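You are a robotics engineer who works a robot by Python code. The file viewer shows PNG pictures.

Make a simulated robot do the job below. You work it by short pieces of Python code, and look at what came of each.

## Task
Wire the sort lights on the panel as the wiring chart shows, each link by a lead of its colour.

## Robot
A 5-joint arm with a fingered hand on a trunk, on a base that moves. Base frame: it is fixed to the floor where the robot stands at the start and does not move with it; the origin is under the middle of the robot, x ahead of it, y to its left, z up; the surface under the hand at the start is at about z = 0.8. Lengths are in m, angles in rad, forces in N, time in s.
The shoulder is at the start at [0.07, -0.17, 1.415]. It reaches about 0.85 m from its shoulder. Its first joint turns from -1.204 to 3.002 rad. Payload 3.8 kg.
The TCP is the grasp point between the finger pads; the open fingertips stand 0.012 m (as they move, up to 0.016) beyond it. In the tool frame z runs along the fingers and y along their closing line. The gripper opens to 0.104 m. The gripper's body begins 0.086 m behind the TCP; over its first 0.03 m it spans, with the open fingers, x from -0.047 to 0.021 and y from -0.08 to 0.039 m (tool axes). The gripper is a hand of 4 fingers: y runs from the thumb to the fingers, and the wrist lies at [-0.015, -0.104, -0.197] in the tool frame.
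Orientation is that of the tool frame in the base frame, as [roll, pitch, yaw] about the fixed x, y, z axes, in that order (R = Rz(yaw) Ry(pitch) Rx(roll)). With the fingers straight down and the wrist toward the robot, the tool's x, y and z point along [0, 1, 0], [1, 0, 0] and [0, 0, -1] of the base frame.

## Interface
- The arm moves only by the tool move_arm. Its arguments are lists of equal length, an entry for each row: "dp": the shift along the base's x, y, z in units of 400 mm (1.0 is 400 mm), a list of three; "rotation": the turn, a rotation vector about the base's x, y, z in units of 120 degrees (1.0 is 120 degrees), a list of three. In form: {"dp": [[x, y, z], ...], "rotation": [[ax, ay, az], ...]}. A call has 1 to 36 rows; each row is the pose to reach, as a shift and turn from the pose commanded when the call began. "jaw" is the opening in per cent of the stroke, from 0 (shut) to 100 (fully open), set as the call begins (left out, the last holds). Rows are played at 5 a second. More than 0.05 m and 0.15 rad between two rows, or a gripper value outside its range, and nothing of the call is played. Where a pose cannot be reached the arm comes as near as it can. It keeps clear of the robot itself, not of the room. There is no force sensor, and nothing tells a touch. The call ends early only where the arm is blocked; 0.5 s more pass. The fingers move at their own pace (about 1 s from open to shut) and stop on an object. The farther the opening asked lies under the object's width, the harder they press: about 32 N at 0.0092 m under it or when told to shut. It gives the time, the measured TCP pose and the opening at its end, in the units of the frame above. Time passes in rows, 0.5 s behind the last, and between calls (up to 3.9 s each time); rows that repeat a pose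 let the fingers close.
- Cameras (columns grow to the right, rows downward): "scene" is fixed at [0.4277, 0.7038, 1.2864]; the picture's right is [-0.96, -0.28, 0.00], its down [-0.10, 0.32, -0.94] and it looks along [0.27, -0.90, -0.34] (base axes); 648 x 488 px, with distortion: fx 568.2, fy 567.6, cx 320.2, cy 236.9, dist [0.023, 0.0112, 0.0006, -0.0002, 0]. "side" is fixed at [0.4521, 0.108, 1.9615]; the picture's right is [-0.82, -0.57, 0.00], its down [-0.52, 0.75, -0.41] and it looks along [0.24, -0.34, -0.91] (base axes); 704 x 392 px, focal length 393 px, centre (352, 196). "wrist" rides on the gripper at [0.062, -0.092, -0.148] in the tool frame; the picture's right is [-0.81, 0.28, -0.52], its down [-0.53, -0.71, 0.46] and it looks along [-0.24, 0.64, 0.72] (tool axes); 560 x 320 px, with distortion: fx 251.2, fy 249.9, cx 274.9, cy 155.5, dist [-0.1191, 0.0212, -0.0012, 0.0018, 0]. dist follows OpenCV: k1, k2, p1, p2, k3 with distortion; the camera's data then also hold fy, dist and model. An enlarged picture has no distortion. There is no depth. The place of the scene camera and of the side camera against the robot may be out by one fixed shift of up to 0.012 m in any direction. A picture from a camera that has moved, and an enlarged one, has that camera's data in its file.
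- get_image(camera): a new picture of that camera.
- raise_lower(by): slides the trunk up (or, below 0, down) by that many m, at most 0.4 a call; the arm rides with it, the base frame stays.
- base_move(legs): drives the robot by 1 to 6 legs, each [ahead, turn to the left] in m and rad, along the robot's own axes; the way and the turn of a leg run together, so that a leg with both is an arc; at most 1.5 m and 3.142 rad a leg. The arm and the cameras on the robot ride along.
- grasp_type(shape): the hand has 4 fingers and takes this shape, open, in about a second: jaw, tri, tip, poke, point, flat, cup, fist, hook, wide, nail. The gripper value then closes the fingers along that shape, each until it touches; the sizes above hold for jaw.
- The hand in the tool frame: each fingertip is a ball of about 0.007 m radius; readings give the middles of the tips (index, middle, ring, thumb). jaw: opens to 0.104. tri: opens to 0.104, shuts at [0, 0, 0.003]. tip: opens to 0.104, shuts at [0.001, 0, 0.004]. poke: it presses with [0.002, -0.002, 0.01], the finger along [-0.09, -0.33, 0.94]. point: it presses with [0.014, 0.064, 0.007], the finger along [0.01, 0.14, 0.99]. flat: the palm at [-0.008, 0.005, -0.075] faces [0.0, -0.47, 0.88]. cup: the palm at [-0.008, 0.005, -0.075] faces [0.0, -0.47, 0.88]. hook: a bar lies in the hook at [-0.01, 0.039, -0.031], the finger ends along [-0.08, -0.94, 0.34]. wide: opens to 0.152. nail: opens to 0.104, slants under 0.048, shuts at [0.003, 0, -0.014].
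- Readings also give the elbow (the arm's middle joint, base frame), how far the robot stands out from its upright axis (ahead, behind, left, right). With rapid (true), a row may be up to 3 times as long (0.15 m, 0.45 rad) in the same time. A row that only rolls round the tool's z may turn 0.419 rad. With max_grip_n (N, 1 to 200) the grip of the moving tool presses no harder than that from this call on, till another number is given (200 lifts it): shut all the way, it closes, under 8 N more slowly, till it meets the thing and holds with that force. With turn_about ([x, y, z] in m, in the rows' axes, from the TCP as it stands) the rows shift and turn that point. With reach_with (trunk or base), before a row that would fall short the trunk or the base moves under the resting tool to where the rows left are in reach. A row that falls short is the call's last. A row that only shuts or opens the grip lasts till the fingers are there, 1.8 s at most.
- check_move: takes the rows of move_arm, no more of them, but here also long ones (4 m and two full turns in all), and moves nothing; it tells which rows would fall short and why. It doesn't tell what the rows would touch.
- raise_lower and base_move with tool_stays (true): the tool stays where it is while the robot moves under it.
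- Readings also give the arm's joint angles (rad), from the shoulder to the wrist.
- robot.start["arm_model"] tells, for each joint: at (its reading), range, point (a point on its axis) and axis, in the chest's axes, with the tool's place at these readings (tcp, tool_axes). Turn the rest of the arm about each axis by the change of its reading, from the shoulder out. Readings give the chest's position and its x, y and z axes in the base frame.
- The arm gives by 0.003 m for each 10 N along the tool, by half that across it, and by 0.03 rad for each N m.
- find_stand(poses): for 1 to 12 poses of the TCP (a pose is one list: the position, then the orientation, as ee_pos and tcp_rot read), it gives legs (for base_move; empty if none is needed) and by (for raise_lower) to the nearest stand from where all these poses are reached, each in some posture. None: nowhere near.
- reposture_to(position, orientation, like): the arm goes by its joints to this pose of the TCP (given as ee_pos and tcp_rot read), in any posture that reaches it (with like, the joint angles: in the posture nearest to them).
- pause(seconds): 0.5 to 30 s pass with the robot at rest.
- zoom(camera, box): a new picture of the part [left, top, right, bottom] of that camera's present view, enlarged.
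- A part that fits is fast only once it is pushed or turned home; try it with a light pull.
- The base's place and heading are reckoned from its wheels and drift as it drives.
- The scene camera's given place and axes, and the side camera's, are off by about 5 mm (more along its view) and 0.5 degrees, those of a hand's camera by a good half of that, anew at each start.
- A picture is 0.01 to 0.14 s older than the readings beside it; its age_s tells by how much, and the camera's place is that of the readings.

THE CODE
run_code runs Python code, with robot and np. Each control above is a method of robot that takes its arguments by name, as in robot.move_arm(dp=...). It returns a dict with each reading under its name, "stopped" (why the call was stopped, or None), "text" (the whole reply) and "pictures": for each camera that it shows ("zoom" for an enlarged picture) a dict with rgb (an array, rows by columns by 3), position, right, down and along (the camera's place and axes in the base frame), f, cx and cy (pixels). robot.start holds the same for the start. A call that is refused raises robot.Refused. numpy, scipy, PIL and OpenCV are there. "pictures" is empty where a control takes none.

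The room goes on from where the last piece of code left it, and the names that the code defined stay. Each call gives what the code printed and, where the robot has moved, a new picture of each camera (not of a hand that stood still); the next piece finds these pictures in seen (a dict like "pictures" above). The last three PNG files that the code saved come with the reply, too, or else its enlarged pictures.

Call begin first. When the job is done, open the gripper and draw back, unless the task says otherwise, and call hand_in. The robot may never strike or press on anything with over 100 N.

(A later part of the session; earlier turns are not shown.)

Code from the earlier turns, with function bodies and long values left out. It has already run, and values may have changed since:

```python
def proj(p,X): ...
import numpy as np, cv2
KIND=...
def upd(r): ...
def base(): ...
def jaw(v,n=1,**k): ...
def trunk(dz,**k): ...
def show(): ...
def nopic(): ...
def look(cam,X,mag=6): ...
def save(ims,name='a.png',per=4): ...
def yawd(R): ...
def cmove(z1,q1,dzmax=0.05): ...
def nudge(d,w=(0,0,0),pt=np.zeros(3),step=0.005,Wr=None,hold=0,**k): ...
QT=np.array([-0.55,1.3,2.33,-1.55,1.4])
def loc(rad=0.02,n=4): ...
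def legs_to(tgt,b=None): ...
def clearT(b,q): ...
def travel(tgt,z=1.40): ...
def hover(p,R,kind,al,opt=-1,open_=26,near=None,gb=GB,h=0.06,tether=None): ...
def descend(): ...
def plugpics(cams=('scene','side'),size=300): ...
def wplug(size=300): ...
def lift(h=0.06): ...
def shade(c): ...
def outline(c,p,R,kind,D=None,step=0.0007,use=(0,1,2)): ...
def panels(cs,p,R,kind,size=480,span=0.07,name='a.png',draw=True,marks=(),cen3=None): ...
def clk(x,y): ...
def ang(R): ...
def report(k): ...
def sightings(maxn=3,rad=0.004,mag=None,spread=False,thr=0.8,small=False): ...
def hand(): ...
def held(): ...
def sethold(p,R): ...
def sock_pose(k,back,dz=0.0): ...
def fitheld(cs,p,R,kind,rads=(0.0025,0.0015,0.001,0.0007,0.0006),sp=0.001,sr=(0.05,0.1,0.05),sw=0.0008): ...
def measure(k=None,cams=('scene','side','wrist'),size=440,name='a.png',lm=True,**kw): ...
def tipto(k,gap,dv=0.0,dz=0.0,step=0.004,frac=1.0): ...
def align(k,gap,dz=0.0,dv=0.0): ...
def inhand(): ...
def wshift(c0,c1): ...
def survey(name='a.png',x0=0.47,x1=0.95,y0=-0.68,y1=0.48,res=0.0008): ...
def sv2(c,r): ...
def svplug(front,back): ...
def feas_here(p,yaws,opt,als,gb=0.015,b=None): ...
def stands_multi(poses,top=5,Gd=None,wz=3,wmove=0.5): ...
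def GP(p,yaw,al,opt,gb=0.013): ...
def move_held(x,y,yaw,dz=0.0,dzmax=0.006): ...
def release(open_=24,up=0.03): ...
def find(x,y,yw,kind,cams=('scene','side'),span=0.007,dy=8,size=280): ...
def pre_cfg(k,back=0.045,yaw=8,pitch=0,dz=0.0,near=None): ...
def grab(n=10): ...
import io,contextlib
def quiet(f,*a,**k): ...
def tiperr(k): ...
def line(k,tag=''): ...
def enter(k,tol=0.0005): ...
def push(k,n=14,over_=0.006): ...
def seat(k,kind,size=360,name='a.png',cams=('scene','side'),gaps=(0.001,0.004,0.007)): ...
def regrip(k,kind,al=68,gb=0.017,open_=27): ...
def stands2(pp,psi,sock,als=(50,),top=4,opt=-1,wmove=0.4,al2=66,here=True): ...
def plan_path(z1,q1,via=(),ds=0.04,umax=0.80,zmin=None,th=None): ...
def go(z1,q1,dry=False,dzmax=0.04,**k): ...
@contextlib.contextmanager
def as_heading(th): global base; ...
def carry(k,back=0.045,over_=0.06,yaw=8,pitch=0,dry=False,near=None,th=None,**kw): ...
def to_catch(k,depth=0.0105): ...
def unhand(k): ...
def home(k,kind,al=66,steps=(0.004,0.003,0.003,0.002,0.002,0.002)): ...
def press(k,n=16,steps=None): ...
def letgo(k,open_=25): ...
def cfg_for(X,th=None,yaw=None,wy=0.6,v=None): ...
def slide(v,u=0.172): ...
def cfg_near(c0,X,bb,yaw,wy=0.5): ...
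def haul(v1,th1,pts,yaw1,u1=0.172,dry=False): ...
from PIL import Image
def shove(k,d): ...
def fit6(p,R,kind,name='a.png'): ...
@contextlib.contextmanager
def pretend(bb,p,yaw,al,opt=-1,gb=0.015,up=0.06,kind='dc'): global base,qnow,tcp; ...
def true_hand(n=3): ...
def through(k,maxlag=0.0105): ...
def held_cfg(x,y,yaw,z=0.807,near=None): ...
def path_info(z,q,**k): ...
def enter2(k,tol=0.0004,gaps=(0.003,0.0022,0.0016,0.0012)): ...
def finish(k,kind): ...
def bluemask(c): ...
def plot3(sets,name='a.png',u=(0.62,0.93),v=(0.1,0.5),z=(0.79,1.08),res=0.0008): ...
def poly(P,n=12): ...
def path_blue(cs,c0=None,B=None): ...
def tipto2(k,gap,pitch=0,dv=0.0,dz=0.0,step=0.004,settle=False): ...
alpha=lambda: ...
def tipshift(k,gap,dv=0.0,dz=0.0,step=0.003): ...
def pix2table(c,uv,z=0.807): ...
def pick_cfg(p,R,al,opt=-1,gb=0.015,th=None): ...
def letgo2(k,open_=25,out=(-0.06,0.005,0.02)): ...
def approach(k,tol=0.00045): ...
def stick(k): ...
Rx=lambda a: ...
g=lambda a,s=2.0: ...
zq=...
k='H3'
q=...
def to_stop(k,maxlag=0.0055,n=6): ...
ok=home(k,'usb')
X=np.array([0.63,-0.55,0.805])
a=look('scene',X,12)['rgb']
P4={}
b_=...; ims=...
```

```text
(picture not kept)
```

```python
rB,RB=P4['rB'];y2,Ry2=P4['y2']
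for al in(5,12):
    print(al);stands_multi([[GP(rB,46.4,al,1,0.013),GP(np.array([0.745,-0.50,0.83]),20,al,1,0.013),GP(np.array([0.762,-0.549,0.807]),-8,al,1,0.013),GP(y2,5,al,1,0.013)]])
for v_,th in((-0.25,40),(-0.25,45),(-0.3,45),(-0.3,50)):
    bb=np.array([0.172,v_,np.radians(th)]);print(v_,th)
    for X,yw in((rB,46.4),(np.array([0.762,-0.549,0.807]),-8),(y2,5)): feas_here(X,[yw],1,[5,10,15,20],0.013,b=bb)
```

```text
5
1.20 stand 0.18 -0.18 25 [['1.37a m0.88 e1.58', '1.36a m0.69 e1.41', '1.37a m0.56 e1.05', '1.33a m0.69 e0.93']]
1.24 stand 0.18 -0.21 25 [['1.34a m0.78 e1.73', '1.33a m0.53 e1.57', '1.34a m0.40 e1.22', '1.30a m0.54 e1.10']]
1.26 stand 0.14 -0.21 30 [['1.38a m0.95 e1.46', '1.38a m0.72 e1.27', '1.38a m0.61 e0.88', '1.31a m0.71 e0.79']]
1.26 stand 0.14 -0.24 30 [['1.35a m0.80 e1.61', '1.34a m0.56 e1.43', '1.35a m0.46 e1.05', '1.29a m0.57 e0.95']]
1.29 stand 0.18 -0.21 30 [['1.37a m0.80 e1.65', '1.38a m0.70 e1.40', '1.41a m0.66 e0.92', '1.37a m0.77 e0.81']]
12
1.13 stand 0.18 -0.18 25 [['1.38a m0.82 e1.57', '1.36a m0.78 e1.49', '1.36a m0.57 e1.21', '1.34a m0.80 e0.99']]
1.14 stand 0.18 -0.21 25 [['1.35a m0.79 e1.72', '1.33a m0.63 e1.64', '1.33a m0.42 e1.38', '1.31a m0.65 e1.16']]
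1.16 stand 0.18 -0.27 30 [['1.30a m0.59 e1.92', '1.30a m0.45 e1.78', '1.33a m0.32 e1.46', '1.32a m0.55 e1.25']]
1.16 stand 0.14 -0.21 30 [['1.39a m0.89 e1.46', '1.37a m0.80 e1.36', '1.37a m0.62 e1.05', '1.33a m0.81 e0.84']]
1.16 stand 0.18 -0.24 30 [['1.33a m0.70 e1.81', '1.34a m0.61 e1.65', '1.37a m0.48 e1.29', '1.35a m0.71 e1.09']]
-0.25 40
   46 1.38a      |1.37a      |1.34a      |           
   -8            |           |1.45a      |1.42a      
    5            |1.43a      |1.43a      |1.41a      
-0.25 45
   46 1.40a      |1.38a      |1.33a      |           
   -8            |           |           |1.46a      
    5            |           |1.45a      |1.44a      
-0.3 45
   46 1.37a      |1.35a      |           |           
   -8            |           |1.46a      |1.43a      
    5            |1.45a      |1.44a      |1.42a      
-0.3 50
   46 1.40a      |1.37a      |           |           
   -8            |           |           |           
    5            |           |           |1.45a
at 2491 s; pictures: none, as the robot has not moved
```

```python
import inspect, types
show()
print(base())
fs=[(k,v) for k,v in list(globals().items()) if isinstance(v,types.FunctionType) and v.__module__ in (None,'__main__',globals().get('__name__'))]
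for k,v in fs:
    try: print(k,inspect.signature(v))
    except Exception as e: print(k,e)
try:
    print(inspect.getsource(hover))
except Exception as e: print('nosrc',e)
```

```text
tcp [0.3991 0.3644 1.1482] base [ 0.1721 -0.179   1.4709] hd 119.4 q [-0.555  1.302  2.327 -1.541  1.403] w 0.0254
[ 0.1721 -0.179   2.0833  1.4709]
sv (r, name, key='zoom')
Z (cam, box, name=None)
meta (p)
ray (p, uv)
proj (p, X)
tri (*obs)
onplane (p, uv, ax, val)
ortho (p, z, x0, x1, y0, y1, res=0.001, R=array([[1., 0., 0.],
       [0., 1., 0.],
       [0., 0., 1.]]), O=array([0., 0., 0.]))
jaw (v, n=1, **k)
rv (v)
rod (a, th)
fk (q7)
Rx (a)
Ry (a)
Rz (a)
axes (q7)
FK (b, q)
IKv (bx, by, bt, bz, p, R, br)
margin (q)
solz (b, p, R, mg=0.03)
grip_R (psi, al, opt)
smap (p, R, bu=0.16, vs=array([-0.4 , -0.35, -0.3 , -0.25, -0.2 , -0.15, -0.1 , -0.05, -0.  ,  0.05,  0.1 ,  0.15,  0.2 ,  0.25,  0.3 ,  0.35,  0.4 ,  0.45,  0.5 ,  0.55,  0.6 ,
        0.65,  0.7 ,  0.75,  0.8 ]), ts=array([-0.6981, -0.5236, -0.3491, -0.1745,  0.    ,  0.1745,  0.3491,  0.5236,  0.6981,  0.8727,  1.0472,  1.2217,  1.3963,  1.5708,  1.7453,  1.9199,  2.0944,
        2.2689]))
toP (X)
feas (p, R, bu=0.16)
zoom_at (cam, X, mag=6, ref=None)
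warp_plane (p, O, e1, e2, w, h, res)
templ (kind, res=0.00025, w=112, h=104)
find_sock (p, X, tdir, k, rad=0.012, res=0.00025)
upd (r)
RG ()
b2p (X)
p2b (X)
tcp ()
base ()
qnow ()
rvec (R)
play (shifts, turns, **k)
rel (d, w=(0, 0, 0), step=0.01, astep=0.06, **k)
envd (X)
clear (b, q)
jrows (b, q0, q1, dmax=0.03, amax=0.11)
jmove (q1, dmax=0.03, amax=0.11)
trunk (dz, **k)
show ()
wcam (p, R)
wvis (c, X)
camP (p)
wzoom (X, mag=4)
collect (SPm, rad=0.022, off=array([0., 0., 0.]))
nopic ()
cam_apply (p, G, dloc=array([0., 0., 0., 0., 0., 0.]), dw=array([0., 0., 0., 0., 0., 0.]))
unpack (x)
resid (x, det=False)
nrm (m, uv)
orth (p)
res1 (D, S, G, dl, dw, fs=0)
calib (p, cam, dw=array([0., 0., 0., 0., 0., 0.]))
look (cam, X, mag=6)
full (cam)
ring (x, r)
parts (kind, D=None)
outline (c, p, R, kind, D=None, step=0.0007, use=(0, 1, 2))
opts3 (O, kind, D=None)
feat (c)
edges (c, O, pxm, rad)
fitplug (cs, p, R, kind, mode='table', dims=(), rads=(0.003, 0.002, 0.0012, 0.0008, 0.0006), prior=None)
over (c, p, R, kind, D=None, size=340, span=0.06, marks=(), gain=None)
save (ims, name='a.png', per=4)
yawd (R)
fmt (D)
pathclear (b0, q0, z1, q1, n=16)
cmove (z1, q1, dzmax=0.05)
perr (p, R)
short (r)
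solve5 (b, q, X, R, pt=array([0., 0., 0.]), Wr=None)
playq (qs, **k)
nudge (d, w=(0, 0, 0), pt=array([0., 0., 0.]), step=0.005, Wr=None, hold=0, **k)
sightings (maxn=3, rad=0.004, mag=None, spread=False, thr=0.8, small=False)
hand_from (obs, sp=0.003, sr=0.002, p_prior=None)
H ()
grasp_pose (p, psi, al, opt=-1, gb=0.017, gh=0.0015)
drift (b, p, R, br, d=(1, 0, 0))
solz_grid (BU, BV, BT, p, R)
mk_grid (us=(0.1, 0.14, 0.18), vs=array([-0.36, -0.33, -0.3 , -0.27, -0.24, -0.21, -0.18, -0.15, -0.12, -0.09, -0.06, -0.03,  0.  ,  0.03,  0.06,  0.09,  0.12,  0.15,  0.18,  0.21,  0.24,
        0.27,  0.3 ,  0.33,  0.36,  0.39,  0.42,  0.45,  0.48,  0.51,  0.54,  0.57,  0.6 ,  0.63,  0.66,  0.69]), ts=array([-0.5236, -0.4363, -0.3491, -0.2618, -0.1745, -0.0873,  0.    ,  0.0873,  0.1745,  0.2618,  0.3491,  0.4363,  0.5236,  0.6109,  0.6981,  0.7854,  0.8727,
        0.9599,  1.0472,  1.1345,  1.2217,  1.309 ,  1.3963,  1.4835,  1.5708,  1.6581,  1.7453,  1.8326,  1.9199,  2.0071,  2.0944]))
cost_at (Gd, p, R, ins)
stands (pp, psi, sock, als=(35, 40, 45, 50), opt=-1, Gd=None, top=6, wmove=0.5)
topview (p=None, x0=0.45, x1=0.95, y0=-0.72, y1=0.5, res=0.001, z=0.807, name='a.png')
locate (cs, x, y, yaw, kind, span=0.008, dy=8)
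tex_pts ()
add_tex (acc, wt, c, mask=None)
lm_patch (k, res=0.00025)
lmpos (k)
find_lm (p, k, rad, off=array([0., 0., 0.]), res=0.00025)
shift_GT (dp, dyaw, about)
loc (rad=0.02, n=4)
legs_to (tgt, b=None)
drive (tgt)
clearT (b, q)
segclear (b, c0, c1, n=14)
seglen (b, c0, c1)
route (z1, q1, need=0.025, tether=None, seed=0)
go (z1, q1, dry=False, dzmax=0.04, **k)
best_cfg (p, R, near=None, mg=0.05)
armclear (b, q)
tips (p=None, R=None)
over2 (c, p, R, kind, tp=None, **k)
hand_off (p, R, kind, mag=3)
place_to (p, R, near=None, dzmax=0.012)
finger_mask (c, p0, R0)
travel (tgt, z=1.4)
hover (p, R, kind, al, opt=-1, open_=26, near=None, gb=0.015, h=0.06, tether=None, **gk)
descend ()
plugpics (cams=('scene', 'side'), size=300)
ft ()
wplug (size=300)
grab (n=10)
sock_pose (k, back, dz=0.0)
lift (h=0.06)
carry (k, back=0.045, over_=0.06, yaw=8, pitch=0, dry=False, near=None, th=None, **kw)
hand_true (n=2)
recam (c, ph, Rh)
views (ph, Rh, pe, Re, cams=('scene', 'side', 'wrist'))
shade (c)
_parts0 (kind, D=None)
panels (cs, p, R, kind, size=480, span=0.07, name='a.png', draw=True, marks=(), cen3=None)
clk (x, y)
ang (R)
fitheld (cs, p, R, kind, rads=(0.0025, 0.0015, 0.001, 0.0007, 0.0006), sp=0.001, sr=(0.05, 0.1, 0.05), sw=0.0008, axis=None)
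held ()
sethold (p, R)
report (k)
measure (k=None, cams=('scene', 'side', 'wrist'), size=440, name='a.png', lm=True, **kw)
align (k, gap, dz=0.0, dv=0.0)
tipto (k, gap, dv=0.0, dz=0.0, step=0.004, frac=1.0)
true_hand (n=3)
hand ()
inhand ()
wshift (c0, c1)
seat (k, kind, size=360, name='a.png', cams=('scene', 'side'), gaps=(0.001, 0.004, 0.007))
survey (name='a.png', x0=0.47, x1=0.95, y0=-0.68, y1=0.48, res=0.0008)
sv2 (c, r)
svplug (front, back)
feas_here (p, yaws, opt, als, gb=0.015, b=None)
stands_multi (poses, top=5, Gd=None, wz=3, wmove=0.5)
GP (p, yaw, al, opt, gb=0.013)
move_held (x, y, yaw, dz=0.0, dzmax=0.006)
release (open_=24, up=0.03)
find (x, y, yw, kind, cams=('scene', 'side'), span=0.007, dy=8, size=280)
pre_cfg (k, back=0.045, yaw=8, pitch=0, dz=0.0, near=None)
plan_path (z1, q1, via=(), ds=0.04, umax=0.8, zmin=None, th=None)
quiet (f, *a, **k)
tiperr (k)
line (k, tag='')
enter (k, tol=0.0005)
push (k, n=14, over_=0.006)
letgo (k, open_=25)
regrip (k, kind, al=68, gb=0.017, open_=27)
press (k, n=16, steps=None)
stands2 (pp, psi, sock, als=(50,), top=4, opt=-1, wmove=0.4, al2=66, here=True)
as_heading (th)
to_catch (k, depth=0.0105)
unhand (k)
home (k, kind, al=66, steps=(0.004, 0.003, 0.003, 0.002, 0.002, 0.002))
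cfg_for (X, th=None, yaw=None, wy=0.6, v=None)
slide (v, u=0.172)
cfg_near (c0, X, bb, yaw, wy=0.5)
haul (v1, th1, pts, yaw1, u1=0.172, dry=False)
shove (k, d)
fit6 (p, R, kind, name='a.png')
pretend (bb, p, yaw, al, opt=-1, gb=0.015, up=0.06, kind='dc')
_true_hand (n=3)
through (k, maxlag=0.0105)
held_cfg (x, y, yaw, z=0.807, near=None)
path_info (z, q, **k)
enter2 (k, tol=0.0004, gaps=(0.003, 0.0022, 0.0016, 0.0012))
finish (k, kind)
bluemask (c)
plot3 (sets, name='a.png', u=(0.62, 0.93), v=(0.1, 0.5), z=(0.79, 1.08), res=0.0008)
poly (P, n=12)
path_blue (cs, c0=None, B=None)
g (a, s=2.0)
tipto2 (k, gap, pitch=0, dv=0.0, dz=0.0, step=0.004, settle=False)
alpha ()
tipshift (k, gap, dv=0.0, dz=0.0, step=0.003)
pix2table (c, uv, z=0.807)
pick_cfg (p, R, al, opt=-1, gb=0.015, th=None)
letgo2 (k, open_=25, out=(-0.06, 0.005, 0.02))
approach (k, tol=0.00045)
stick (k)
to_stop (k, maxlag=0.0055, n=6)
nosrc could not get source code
at 2491 s; pictures: none, as the robot has not moved
```

```python
survey('a.png',0.47,0.95,-0.68,0.48,0.0008)
print(P4.keys())
for k,v in P4.items(): print(k,v)
print(KIND)
```

```text
dict_keys(['rA', 'rB', 'y1', 'y2'])
rA (array([ 0.6996, -0.4237,  0.807 ]), array([[ 0.7009, -0.7133,  0.    ],
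       [ 0.7133,  0.7009,  0.    ],
       [ 0.    ,  0.    ,  1.    ]]))
rB (array([ 0.7197, -0.4519,  0.807 ]), array([[ 0.689 , -0.7247,  0.    ],
       [ 0.7247,  0.689 ,  0.    ],
       [ 0.    ,  0.    ,  1.    ]]))
y1 (array([ 0.8364, -0.5176,  0.807 ]), array([[ 0.9942, -0.1076,  0.    ],
       [ 0.1076,  0.9942,  0.    ],
       [ 0.    ,  0.    ,  1.    ]]))
y2 (array([ 0.8343, -0.5626,  0.807 ]), array([[ 0.9961, -0.0877,  0.    ],
       [ 0.0877,  0.9961,  0.    ],
       [ 0.    ,  0.    ,  1.    ]]))
{'LA_hub': 'usb', 'LA_eye': 'jack', 'LB_hub': 'usb', 'LB_eye': 'jack', 'LC_hub': 'usb', 'LC_eye': 'jack', 'CNT': 'usb', 'BEEPER': 'jack', 'EA': 'jack', 'EB': 'jack', 'EC': 'jack', 'H1': 'usb', 'H2': 'usb', 'H3': 'usb', 'H4': 'usb', 'HBEEP': 'jack', 'HDC': 'dc', 'BAT': 'dc'}
at 2491 s; pictures: a.png
```

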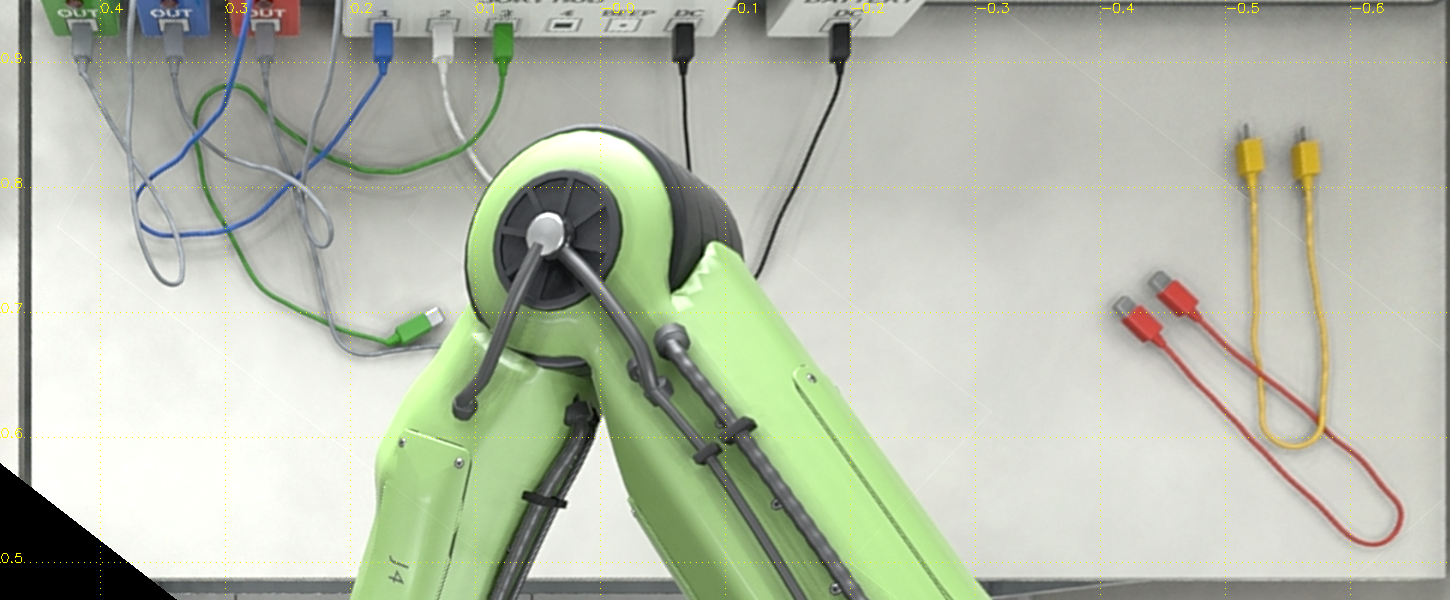

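```python
from PIL import Image
ims=[]
for cam in ('side','scene'):
    c=look(cam,np.array([0.625,-0.55,0.803]),6)
    im=c['rgb']; print(im.shape)
    ims.append(im)
Image.fromarray(ims[0]).resize((1056,588),Image.LANCZOS).save('a.png')
Image.fromarray(ims[1]).resize((972,732),Image.LANCZOS).save('b.png')
```

```text
(392, 704, 3)
(488, 648, 3)
at 2491 s; pictures: a.png, b.png
```

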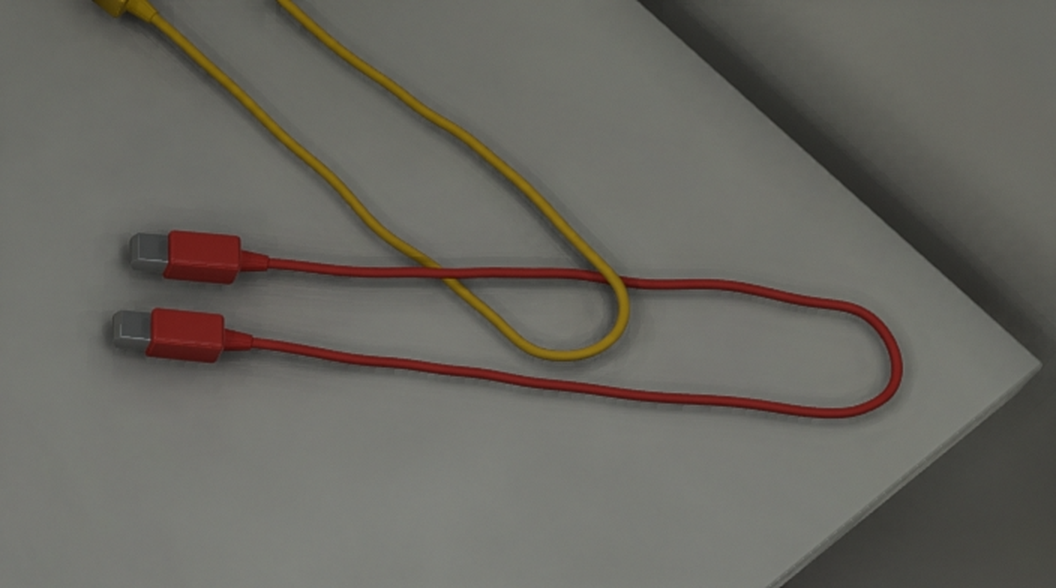

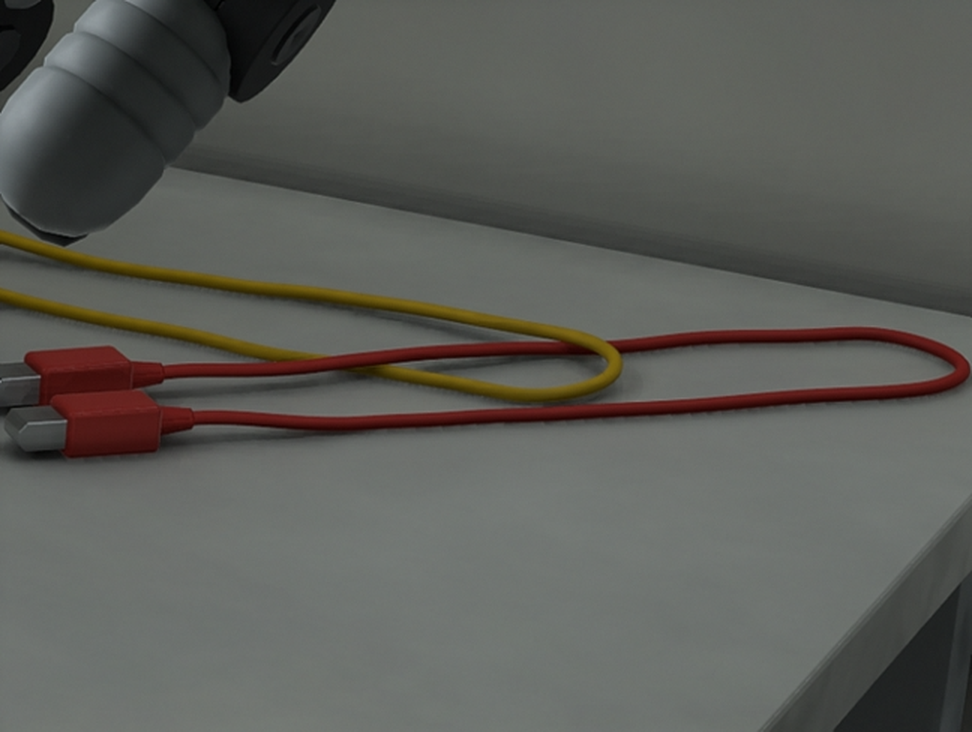

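```python
rB,RB=P4['rB']; y2,Ry2=P4['y2']; y1,Ry1=P4['y1']
for bb in [(0.175,-0.18,25),(0.175,-0.21,25),(0.175,-0.24,25),(0.175,-0.21,30),(0.175,-0.24,30)]:
    b=np.array([bb[0],bb[1],np.radians(bb[2])])
    print('---',bb)
    for nm,p,yw in [('rB',rB,46.4),('via',np.array([0.745,-0.5,0.83]),20),('lay',np.array([0.762,-0.549,0.807]),-8),('y2',y2,5)]:
        print(nm,end=' '); r=feas_here(p,[yw],1,[8,12,16],0.013,b=b); 
        if r is not None: print(r)
```

```text
--- (0.175, -0.18, 25)
rB    46 1.38a      |1.38a      |1.37a      
via    20 1.39a      |1.38a      |1.37a      
lay    -8 1.36a      |1.36a      |1.34a      
y2     5 1.33a      |1.33a      |1.33a      
--- (0.175, -0.21, 25)
rB    46 1.34a      |1.35a      |1.35a      
via    20 1.35a      |1.35a      |1.34a      
lay    -8 1.33a      |1.32a      |1.31a      
y2     5 1.30a      |1.31a      |1.31a      
--- (0.175, -0.24, 25)
rB    46 1.31a      |1.31a      |1.31a      
via    20 1.31a      |1.31a      |1.30a      
lay    -8 1.29a      |1.28a      |1.27a      
y2     5 1.26a      |1.27a      |1.27a      
--- (0.175, -0.21, 30)
rB    46 1.37a      |1.36a      |1.35a      
via    20 1.40a      |1.39a      |1.38a      
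lay    -8 1.40a      |1.39a      |1.38a      
y2     5 1.37a      |1.37a      |1.36a      
--- (0.175, -0.24, 30)
rB    46 1.34a      |1.34a      |1.33a      
via    20 1.37a      |1.36a      |1.35a      
lay    -8 1.38a      |1.36a      |1.35a      
y2     5 1.35a      |1.35a      |1.34a
at 2491 s; pictures: none, as the robot has not moved
```

```python
travel((0.175,-0.19,25))
print(loc(0.02)); show()
```

```text
Traceback (most recent call last):
  File "code242", line 1, in <module>
    travel((0.175,-0.19,25))
    ~~~~~~^^^^^^^^^^^^^^^^^^
AssertionError: (np.float64(101.65837087204517), np.float64(-0.00020811071050746976))
at 2495 s; pictures: scene, wrist, side
```

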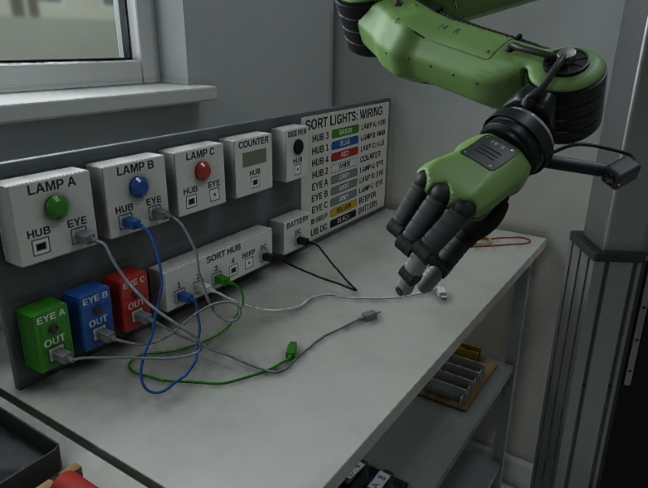

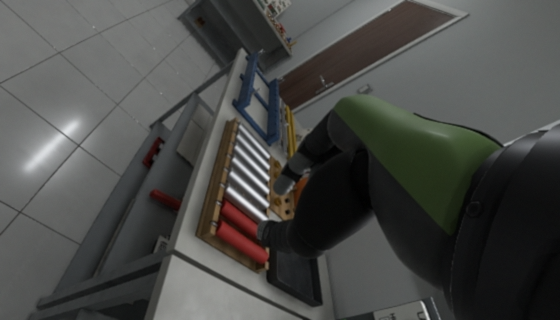

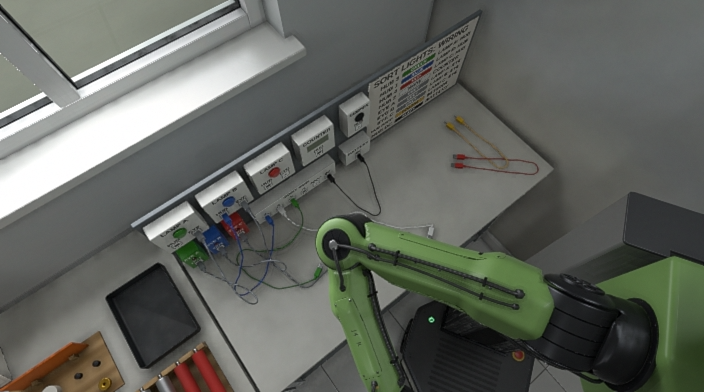

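```python
show()
for z in (1.40,1.47,1.5):
    print(z,[ (th,round(float(clearT(np.array([0.172,-0.18,np.radians(th),z]),QT)),3)) for th in range(120,19,-10)])
print(legs_to((0.175,-0.19,np.radians(25))))
```

```text
tcp [0.3992 0.3639 1.085 ] base [ 0.1718 -0.1779  1.4057] hd 119.3 q [-0.559  1.309  2.332 -1.546  1.412] w 0.0254
1.4 [(120, 0.227), (110, 0.238), (100, 0.25), (90, 0.212), (80, 0.155), (70, 0.111), (60, 0.084), (50, 0.075), (40, 0.09), (30, 0.034), (20, -0.01)]
1.47 [(120, 0.284), (110, 0.293), (100, 0.3), (90, 0.247), (80, 0.189), (70, 0.148), (60, 0.123), (50, 0.117), (40, 0.09), (30, 0.034), (20, -0.01)]
1.5 [(120, 0.31), (110, 0.319), (100, 0.323), (90, 0.261), (80, 0.206), (70, 0.169), (60, 0.147), (50, 0.142), (40, 0.09), (30, 0.034), (20, -0.01)]
Traceback (most recent call last):
  File "code243", line 4, in <module>
    print(legs_to((0.175,-0.19,np.radians(25))))
          ~~~~~~~^^^^^^^^^^^^^^^^^^^^^^^^^^^^^^
AssertionError: (np.float64(101.65837087204517), np.float64(-0.00020811071050746976))
at 2495 s; pictures: none, as the robot has not moved
```

```python
import dis
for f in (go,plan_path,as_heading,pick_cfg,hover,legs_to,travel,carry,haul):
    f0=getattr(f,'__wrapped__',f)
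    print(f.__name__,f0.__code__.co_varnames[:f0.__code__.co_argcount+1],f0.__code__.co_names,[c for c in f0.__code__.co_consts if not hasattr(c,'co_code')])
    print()
upd(robot.base_move(legs=[[0,np.radians(50-119.3)]])); print(loc(0.02)); show()
```

```text
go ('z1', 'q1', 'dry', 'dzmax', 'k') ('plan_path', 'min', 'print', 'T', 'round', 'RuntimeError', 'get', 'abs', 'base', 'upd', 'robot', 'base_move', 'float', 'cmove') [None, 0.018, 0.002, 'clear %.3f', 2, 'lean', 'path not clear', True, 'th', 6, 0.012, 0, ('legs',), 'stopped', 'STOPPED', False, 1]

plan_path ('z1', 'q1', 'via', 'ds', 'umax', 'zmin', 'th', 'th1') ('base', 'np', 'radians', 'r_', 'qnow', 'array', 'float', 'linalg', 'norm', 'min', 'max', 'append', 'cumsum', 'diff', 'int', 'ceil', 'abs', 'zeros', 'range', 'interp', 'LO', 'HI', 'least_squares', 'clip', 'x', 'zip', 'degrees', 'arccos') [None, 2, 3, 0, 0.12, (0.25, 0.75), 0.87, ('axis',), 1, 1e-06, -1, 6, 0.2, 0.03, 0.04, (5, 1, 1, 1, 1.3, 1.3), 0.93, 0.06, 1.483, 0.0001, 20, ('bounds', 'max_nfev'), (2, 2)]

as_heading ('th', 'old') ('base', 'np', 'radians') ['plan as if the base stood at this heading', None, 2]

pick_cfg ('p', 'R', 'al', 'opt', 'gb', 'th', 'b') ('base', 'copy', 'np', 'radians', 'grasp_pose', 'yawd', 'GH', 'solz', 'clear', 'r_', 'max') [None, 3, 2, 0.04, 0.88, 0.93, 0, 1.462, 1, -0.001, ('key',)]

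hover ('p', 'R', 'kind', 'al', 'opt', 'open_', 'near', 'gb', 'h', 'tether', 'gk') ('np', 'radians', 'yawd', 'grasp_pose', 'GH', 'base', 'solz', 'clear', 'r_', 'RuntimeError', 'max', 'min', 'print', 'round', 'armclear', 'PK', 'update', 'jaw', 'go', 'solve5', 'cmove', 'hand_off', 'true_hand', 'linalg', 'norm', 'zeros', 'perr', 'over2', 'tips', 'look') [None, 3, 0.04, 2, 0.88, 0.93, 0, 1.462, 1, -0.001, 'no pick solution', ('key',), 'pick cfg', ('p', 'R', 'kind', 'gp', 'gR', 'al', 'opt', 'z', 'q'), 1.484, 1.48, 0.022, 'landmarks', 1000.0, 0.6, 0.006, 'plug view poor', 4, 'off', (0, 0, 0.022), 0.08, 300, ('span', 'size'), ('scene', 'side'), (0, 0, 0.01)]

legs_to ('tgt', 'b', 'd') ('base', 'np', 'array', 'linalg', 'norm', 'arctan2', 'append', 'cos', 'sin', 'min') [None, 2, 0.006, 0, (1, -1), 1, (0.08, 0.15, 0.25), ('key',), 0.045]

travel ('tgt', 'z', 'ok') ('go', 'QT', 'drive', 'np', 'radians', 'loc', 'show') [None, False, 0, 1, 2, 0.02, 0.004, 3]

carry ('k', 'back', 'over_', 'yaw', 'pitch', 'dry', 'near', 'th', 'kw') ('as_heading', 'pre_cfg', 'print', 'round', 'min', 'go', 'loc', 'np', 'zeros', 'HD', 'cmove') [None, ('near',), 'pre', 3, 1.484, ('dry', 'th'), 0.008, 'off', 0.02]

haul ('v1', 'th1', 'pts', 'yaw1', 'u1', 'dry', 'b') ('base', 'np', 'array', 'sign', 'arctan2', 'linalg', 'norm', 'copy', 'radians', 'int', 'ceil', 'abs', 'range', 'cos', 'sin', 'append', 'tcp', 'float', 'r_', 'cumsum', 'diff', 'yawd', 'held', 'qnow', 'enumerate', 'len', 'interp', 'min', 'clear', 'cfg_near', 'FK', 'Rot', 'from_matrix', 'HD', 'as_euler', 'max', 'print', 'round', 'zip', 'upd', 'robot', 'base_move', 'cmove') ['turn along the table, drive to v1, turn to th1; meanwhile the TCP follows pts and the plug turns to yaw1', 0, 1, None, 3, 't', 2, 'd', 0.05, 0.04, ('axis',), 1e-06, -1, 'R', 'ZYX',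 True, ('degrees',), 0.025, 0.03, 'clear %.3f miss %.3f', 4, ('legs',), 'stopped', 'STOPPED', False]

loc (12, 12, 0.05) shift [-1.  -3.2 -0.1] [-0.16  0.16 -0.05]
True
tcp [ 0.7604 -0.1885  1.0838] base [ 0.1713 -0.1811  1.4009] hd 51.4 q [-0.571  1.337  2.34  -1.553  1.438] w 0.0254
at 2499 s; pictures: scene, wrist, side, 4483_zoom.png, 4484_zoom.png, 4485_zoom.png
```

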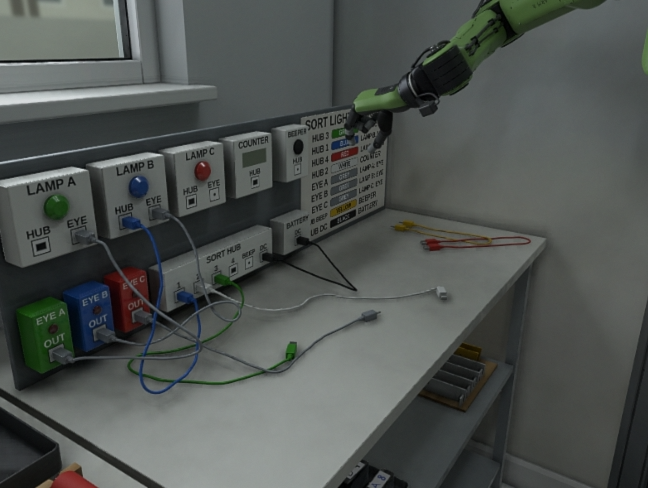

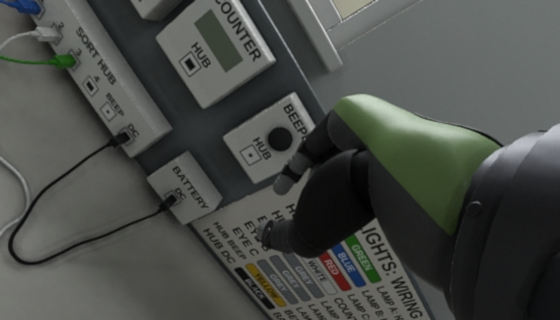

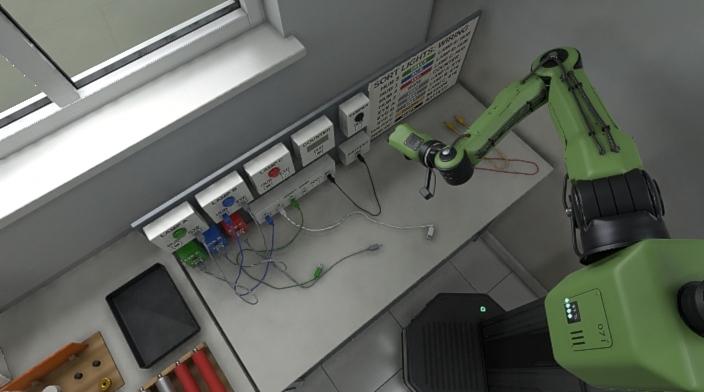

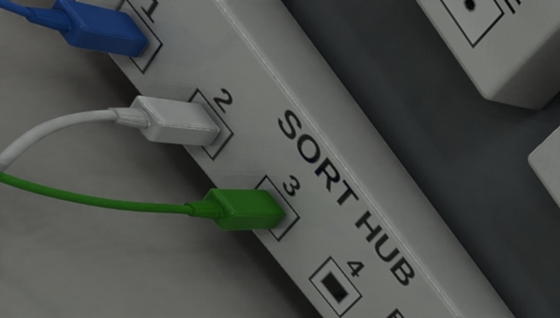

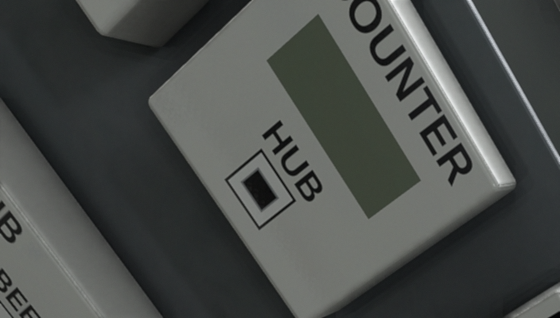

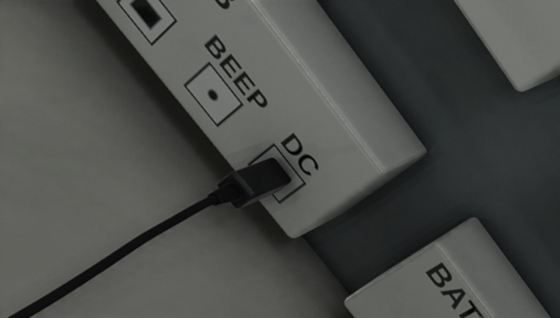

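```python
zq=pick_cfg(rB+np.array([0,0,0.12]),RB,12,1,0.013,th=26)
print(zq)
z,q=zq[:2] if len(zq)==2 else zq[-2:]
go(z,q,th=26,dry=True)
```

```text
Traceback (most recent call last):
  File "code245", line 1, in <module>
    zq=pick_cfg(rB+np.array([0,0,0.12]),RB,12,1,0.013,th=26)
  File "code191", line 6, in pick_cfg
    return max(s,key=lambda x:min(margin(x[1]),0.3)+min(0.3,abs(x[1][1]-np.pi/2)))[:2]
           ~~~^^^^^^^^^^^^^^^^^^^^^^^^^^^^^^^^^^^^^^^^^^^^^^^^^^^^^^^^^^^^^^^^^^^^
ValueError: max() iterable argument is empty
at 2499 s; pictures: none, as the robot has not moved
```

```python
z,q=pick_cfg(rB+np.array([0,0,0.08]),RB,12,1,0.013,th=26)
print(z,q)
go(z,q,th=26,dry=True)
```

```text
Traceback (most recent call last):
  File "code246", line 1, in <module>
    z,q=pick_cfg(rB+np.array([0,0,0.08]),RB,12,1,0.013,th=26)
        ~~~~~~~~^^^^^^^^^^^^^^^^^^^^^^^^^^^^^^^^^^^^^^^^^^^^^
  File "code191", line 6, in pick_cfg
    return max(s,key=lambda x:min(margin(x[1]),0.3)+min(0.3,abs(x[1][1]-np.pi/2)))[:2]
           ~~~^^^^^^^^^^^^^^^^^^^^^^^^^^^^^^^^^^^^^^^^^^^^^^^^^^^^^^^^^^^^^^^^^^^^
ValueError: max() iterable argument is empty
at 2499 s; pictures: none, as the robot has not moved
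```

```python
z,q=pick_cfg(rB,RB,12,1,0.013,th=26)
print(z,q)
go(min(z+0.09,1.48),q,th=26,dry=True)
```

```text
1.3834820395602514 [-0.3181  0.6784  1.5183 -0.885   1.6086]
clear 0.077
[[ 0.76  0.75  0.75  0.74  0.74  0.74  0.73  0.73  0.72  0.72  0.71  0.71]
 [-0.21 -0.23 -0.26 -0.28 -0.3  -0.32 -0.35 -0.37 -0.39 -0.42 -0.44 -0.46]
 [ 1.07  1.05  1.04  1.02  1.01  0.99  0.98  0.96  0.95  0.93  0.92  0.9 ]]
lean [23, 19, 15, 12, 10, 8, 7, 8, 9, 11, 13, 11]
at 2499 s; pictures: none, as the robot has not moved
```

```python
go(min(z+0.09,1.48),q,th=26)
show()
save(hover(rB,RB,'usb',12,opt=1,open_=24,gb=0.013),'a.png',3)
show()
```

```text
tcp [ 0.7087 -0.4634  0.8996] base [ 0.1702 -0.1819  1.4725] hd 25.9 q [-0.314  0.675  1.515 -0.892  1.606] w 0.0254
pick cfg 1.383 [-0.3109  0.6747  1.5162 -0.8874  1.6013] [0.029 0.102 0.114 0.145]
plug view poor [-1.8586 -0.7609 -1.3272]
off [0. 0. 0.] [0.56] (array([1.5, 0.7, 1. ]), array([ 0.08, -0.05, -0.16]))
tcp [ 0.7112 -0.4617  0.8353] base [ 0.1709 -0.1816  1.407 ] hd 25.9 q [-0.309  0.674  1.517 -0.888  1.604] w 0.0254
at 2531 s; pictures: scene, wrist, side, a.png
```

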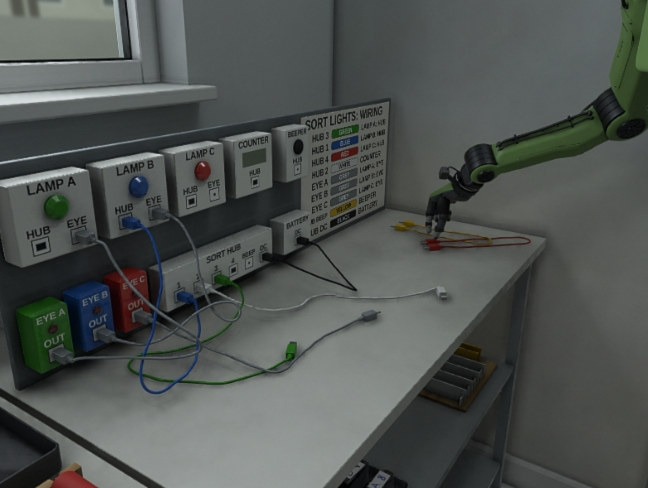

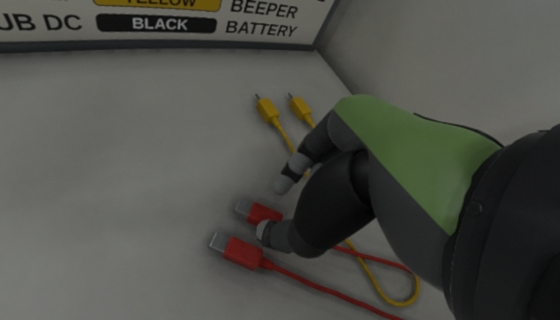

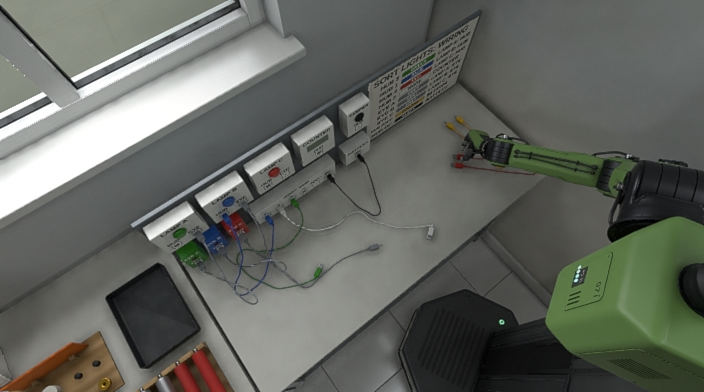

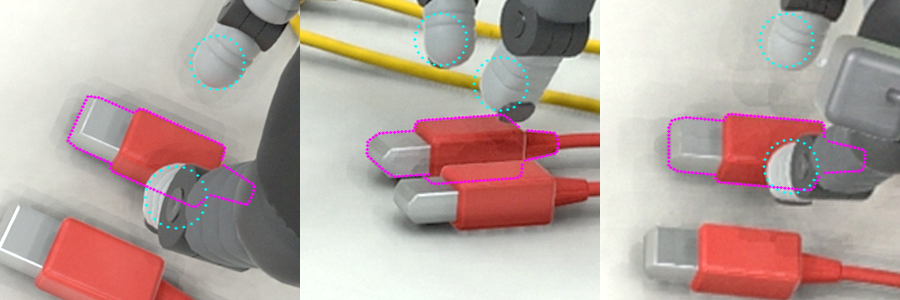

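```python
jaw(20.5,3)
descend()
grab(8)
show()
lift(0.03)
save(plugpics(('scene','side'))+[wplug()],'a.png',3)
print(held()[0],yawd(held()[1]))
```

```text
down (array([-1.3,  1.7, -0.7]), array([-0.08,  0.2 , -0.15]))
w 11.6 index [ 0.8 12.4  4.3] thumb [ -0.4 -12.4   2.7]
tcp [ 0.7086 -0.4604  0.8122] base [ 0.1707 -0.1801  1.3806] hd 25.9 q [-0.314  0.675  1.529 -0.902  1.604] w 0.0116
[ 0.7208 -0.4539  0.8369] 46.4219261527702
at 2538 s; pictures: scene, wrist, side, a.png
```

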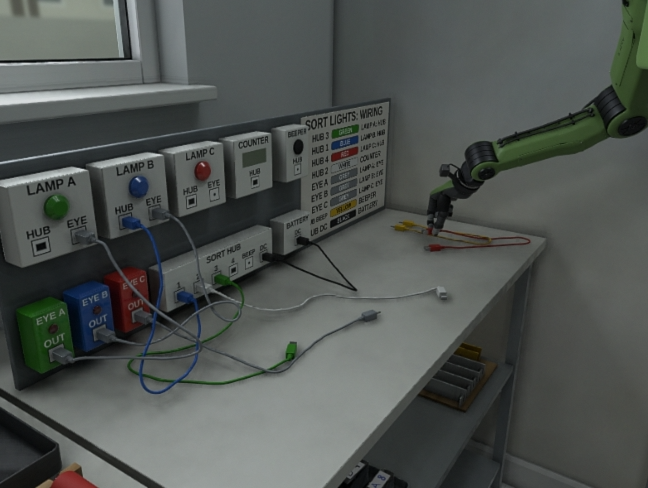

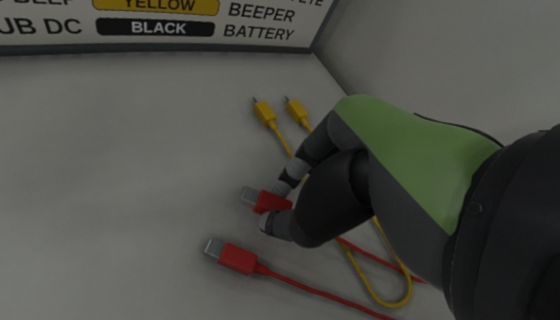

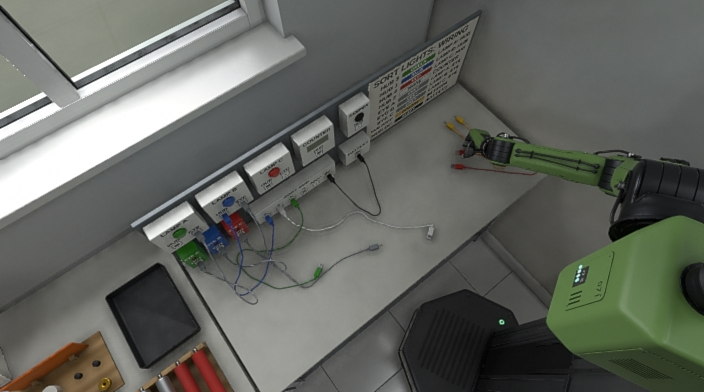

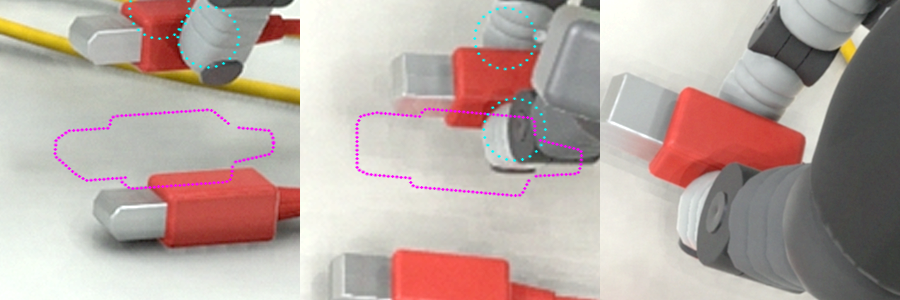

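```python
for k in globals().copy():
    if k.isupper() and isinstance(globals()[k],dict) and 'usb' in globals()[k]: print(k,globals()[k])
p,R=held()
ims=[]
for cam in ('scene','side'):
    c=look(cam,p,6); h,w=c['rgb'].shape[:2]
    uv=proj(c,p); x,y=int(uv[0]),int(uv[1])
    ims.append(np.array(Image.fromarray(g(c['rgb'][max(0,y-110):y+110,max(0,x-110):x+110])).resize((480,480),Image.LANCZOS)))
ims.append(wplug(480))
save(ims,'a.png',3)
```

```text
TM {'usb': array([[1., 1., 1., ..., 1., 1., 1.],
       [1., 1., 1., ..., 1., 1., 1.],
       [1., 1., 1., ..., 1., 1., 1.],
       ...,
       [1., 1., 1., ..., 1., 1., 1.],
       [1., 1., 1., ..., 1., 1., 1.],
       [1., 1., 1., ..., 1., 1., 1.]], shape=(104, 112), dtype=float32), 'jack': array([[1., 1., 1., ..., 1., 1., 1.],
       [1., 1., 1., ..., 1., 1., 1.],
       [1., 1., 1., ..., 1., 1., 1.],
       ...,
       [1., 1., 1., ..., 1., 1., 1.],
       [1., 1., 1., ..., 1., 1., 1.],
       [1., 1., 1., ..., 1., 1., 1.]], shape=(104, 112), dtype=float32), 'dc': array([[1., 1., 1., ..., 1., 1., 1.],
       [1., 1., 1., ..., 1., 1., 1.],
       [1., 1., 1., ..., 1., 1., 1.],
       ...,
       [1., 1., 1., ..., 1., 1., 1.],
       [1., 1., 1., ..., 1., 1., 1.],
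       [1., 1., 1., ..., 1., 1., 1.]], shape=(104, 112), dtype=float32)}
DIM {'usb': {'L': 0.0262, 'w': 0.0143, 'h': 0.0138, 'rr': 0.0015, 'pl': 0.0132, 'pw': 0.012, 'ph': 0.008, 'cl': 0.003, 'ch': 0.002, 'bl': 0.0114, 'b0': 0.0045, 'b1': 0.0028}, 'jack': {'L': 0.0262, 'w': 0.0143, 'h': 0.0138, 'rr': 0.0015, 'pl': 0.014, 'pw': 0.0035, 'ph': 0.0035, 'bl': 0.0114, 'b0': 0.0045, 'b1': 0.0028}, 'dc': {'L': 0.0262, 'w': 0.0143, 'h': 0.0138, 'rr': 0.0015, 'pl': 0.01, 'pw': 0.0055, 'ph': 0.0055, 'bl': 0.0114, 'b0': 0.0045, 'b1': 0.0028}}
_D {'usb': {'L': 0.0262, 'w': 0.0143, 'h': 0.0138, 'rr': 0.0015, 'pl': 0.0132, 'pw': 0.012, 'ph': 0.008, 'cl': 0.003, 'ch': 0.002, 'bl': 0.0114, 'b0': 0.0045, 'b1': 0.0028}, 'jack': {'L': 0.0262, 'w': 0.0143, 'h': 0.0138, 'rr': 0.0015, 'pl': 0.014, 'pw': 0.0035, 'ph': 0.0035, 'bl': 0.0114, 'b0': 0.0045, 'b1': 0.0028}, 'dc': {'L': 0.0262, 'w': 0.0143, 'h': 0.0138, 'rr': 0.0015, 'pl': 0.01, 'pw': 0.0055, 'ph': 0.0055, 'bl': 0.0114, 'b0': 0.0045, 'b1': 0.0028}}
at 2538 s; pictures: a.png
```

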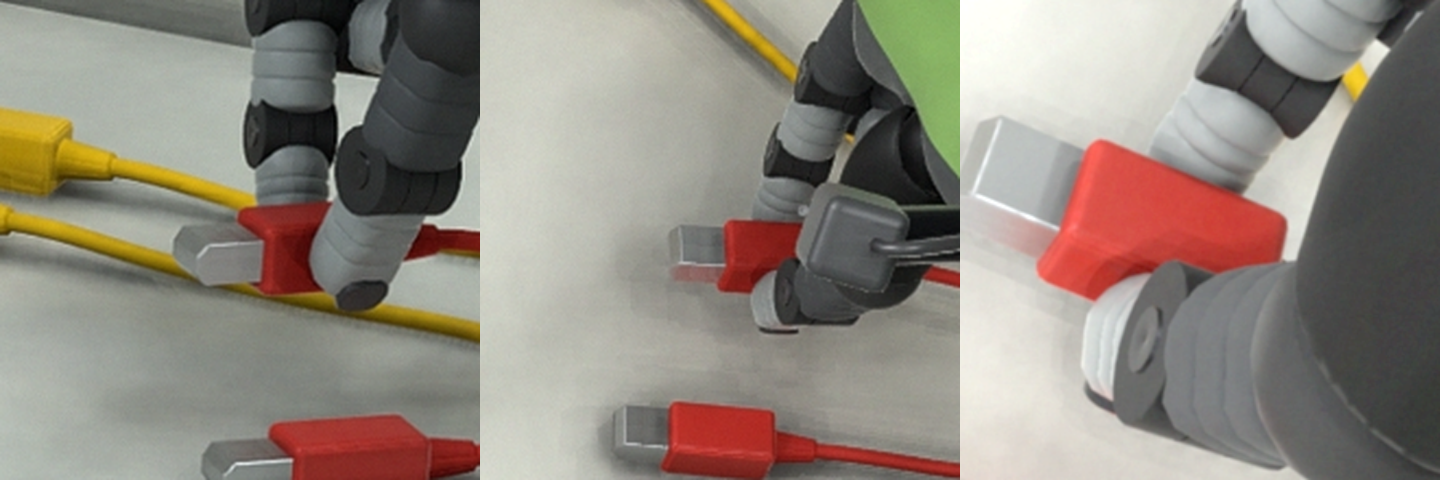

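```python
cmove(*held_cfg(0.750,-0.50,22,0.835),0.02)
print(held()[0],yawd(held()[1]))
cmove(*held_cfg(0.766,-0.548,-5,0.825),0.02)
print(held()[0],yawd(held()[1]))
p,R=held()
ims=[]
for cam in ('scene','side'):
    c=look(cam,p-np.array([0.05,0,0]),5)
    ims.append(g(c['rgb']))
Image.fromarray(ims[0]).save('a.png');Image.fromarray(ims[1]).save('b.png')
```

```text
[ 0.7496 -0.4971  0.8357] 22.131990238421544
[ 0.7654 -0.5468  0.8247] -5.106938884601009
at 2543 s; pictures: scene, wrist, side, a.png, b.png
```

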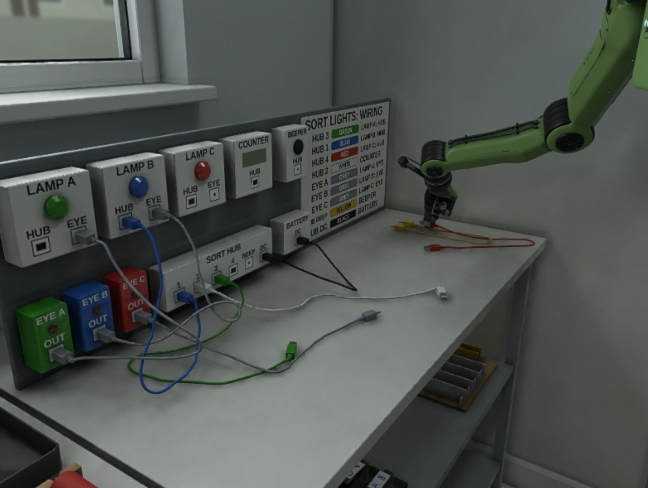

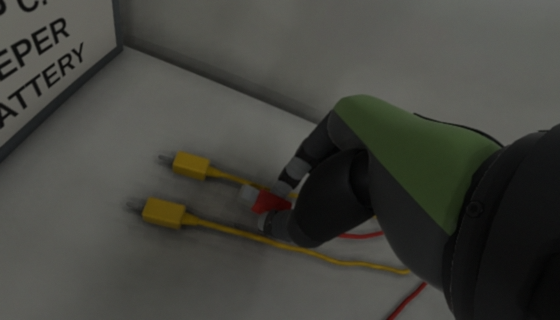

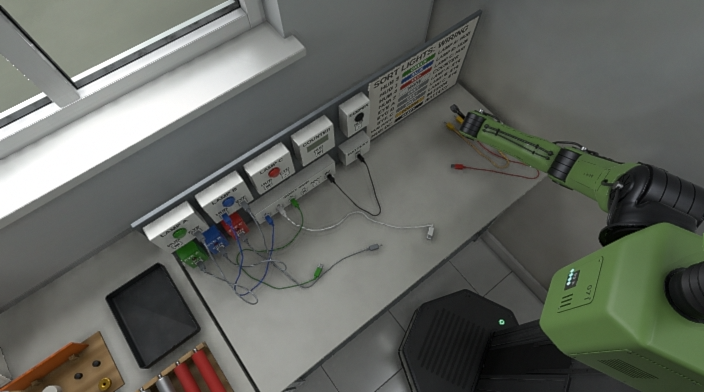

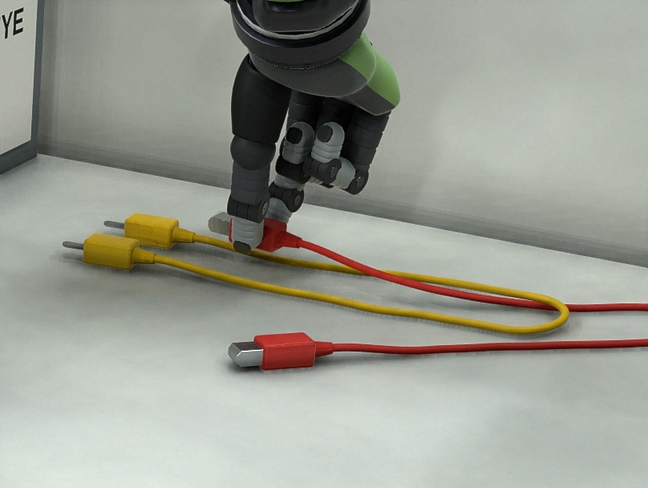

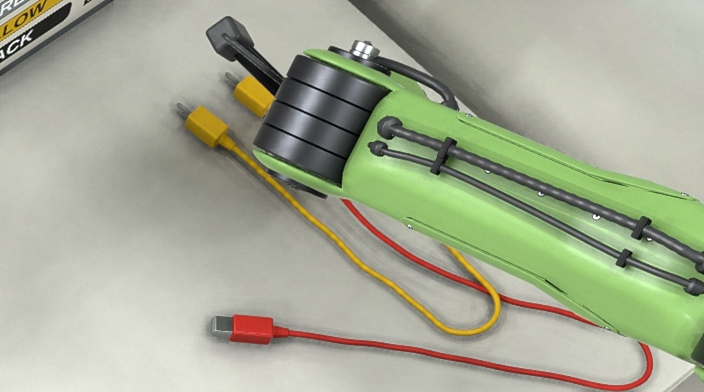

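```python
trunk(0.8078-held()[0][2]); print(held()[0])
release(18,0.08)
ims=[]
for cam in ('scene','side'):
    c=look(cam,np.array([0.73,-0.54,0.81]),5)
    ims.append(g(c['rgb']))
Image.fromarray(ims[0]).save('a.png');Image.fromarray(ims[1]).save('b.png'); show()
```

```text
[ 0.7643 -0.5477  0.8088]
tcp [ 0.7525 -0.5439  0.8924] base [ 0.1713 -0.184   1.4418] hd 25.9 q [ 0.061  0.66   1.169 -1.393  2.082] w 0.0183
at 2547 s; pictures: scene, wrist, side, a.png, b.png
```

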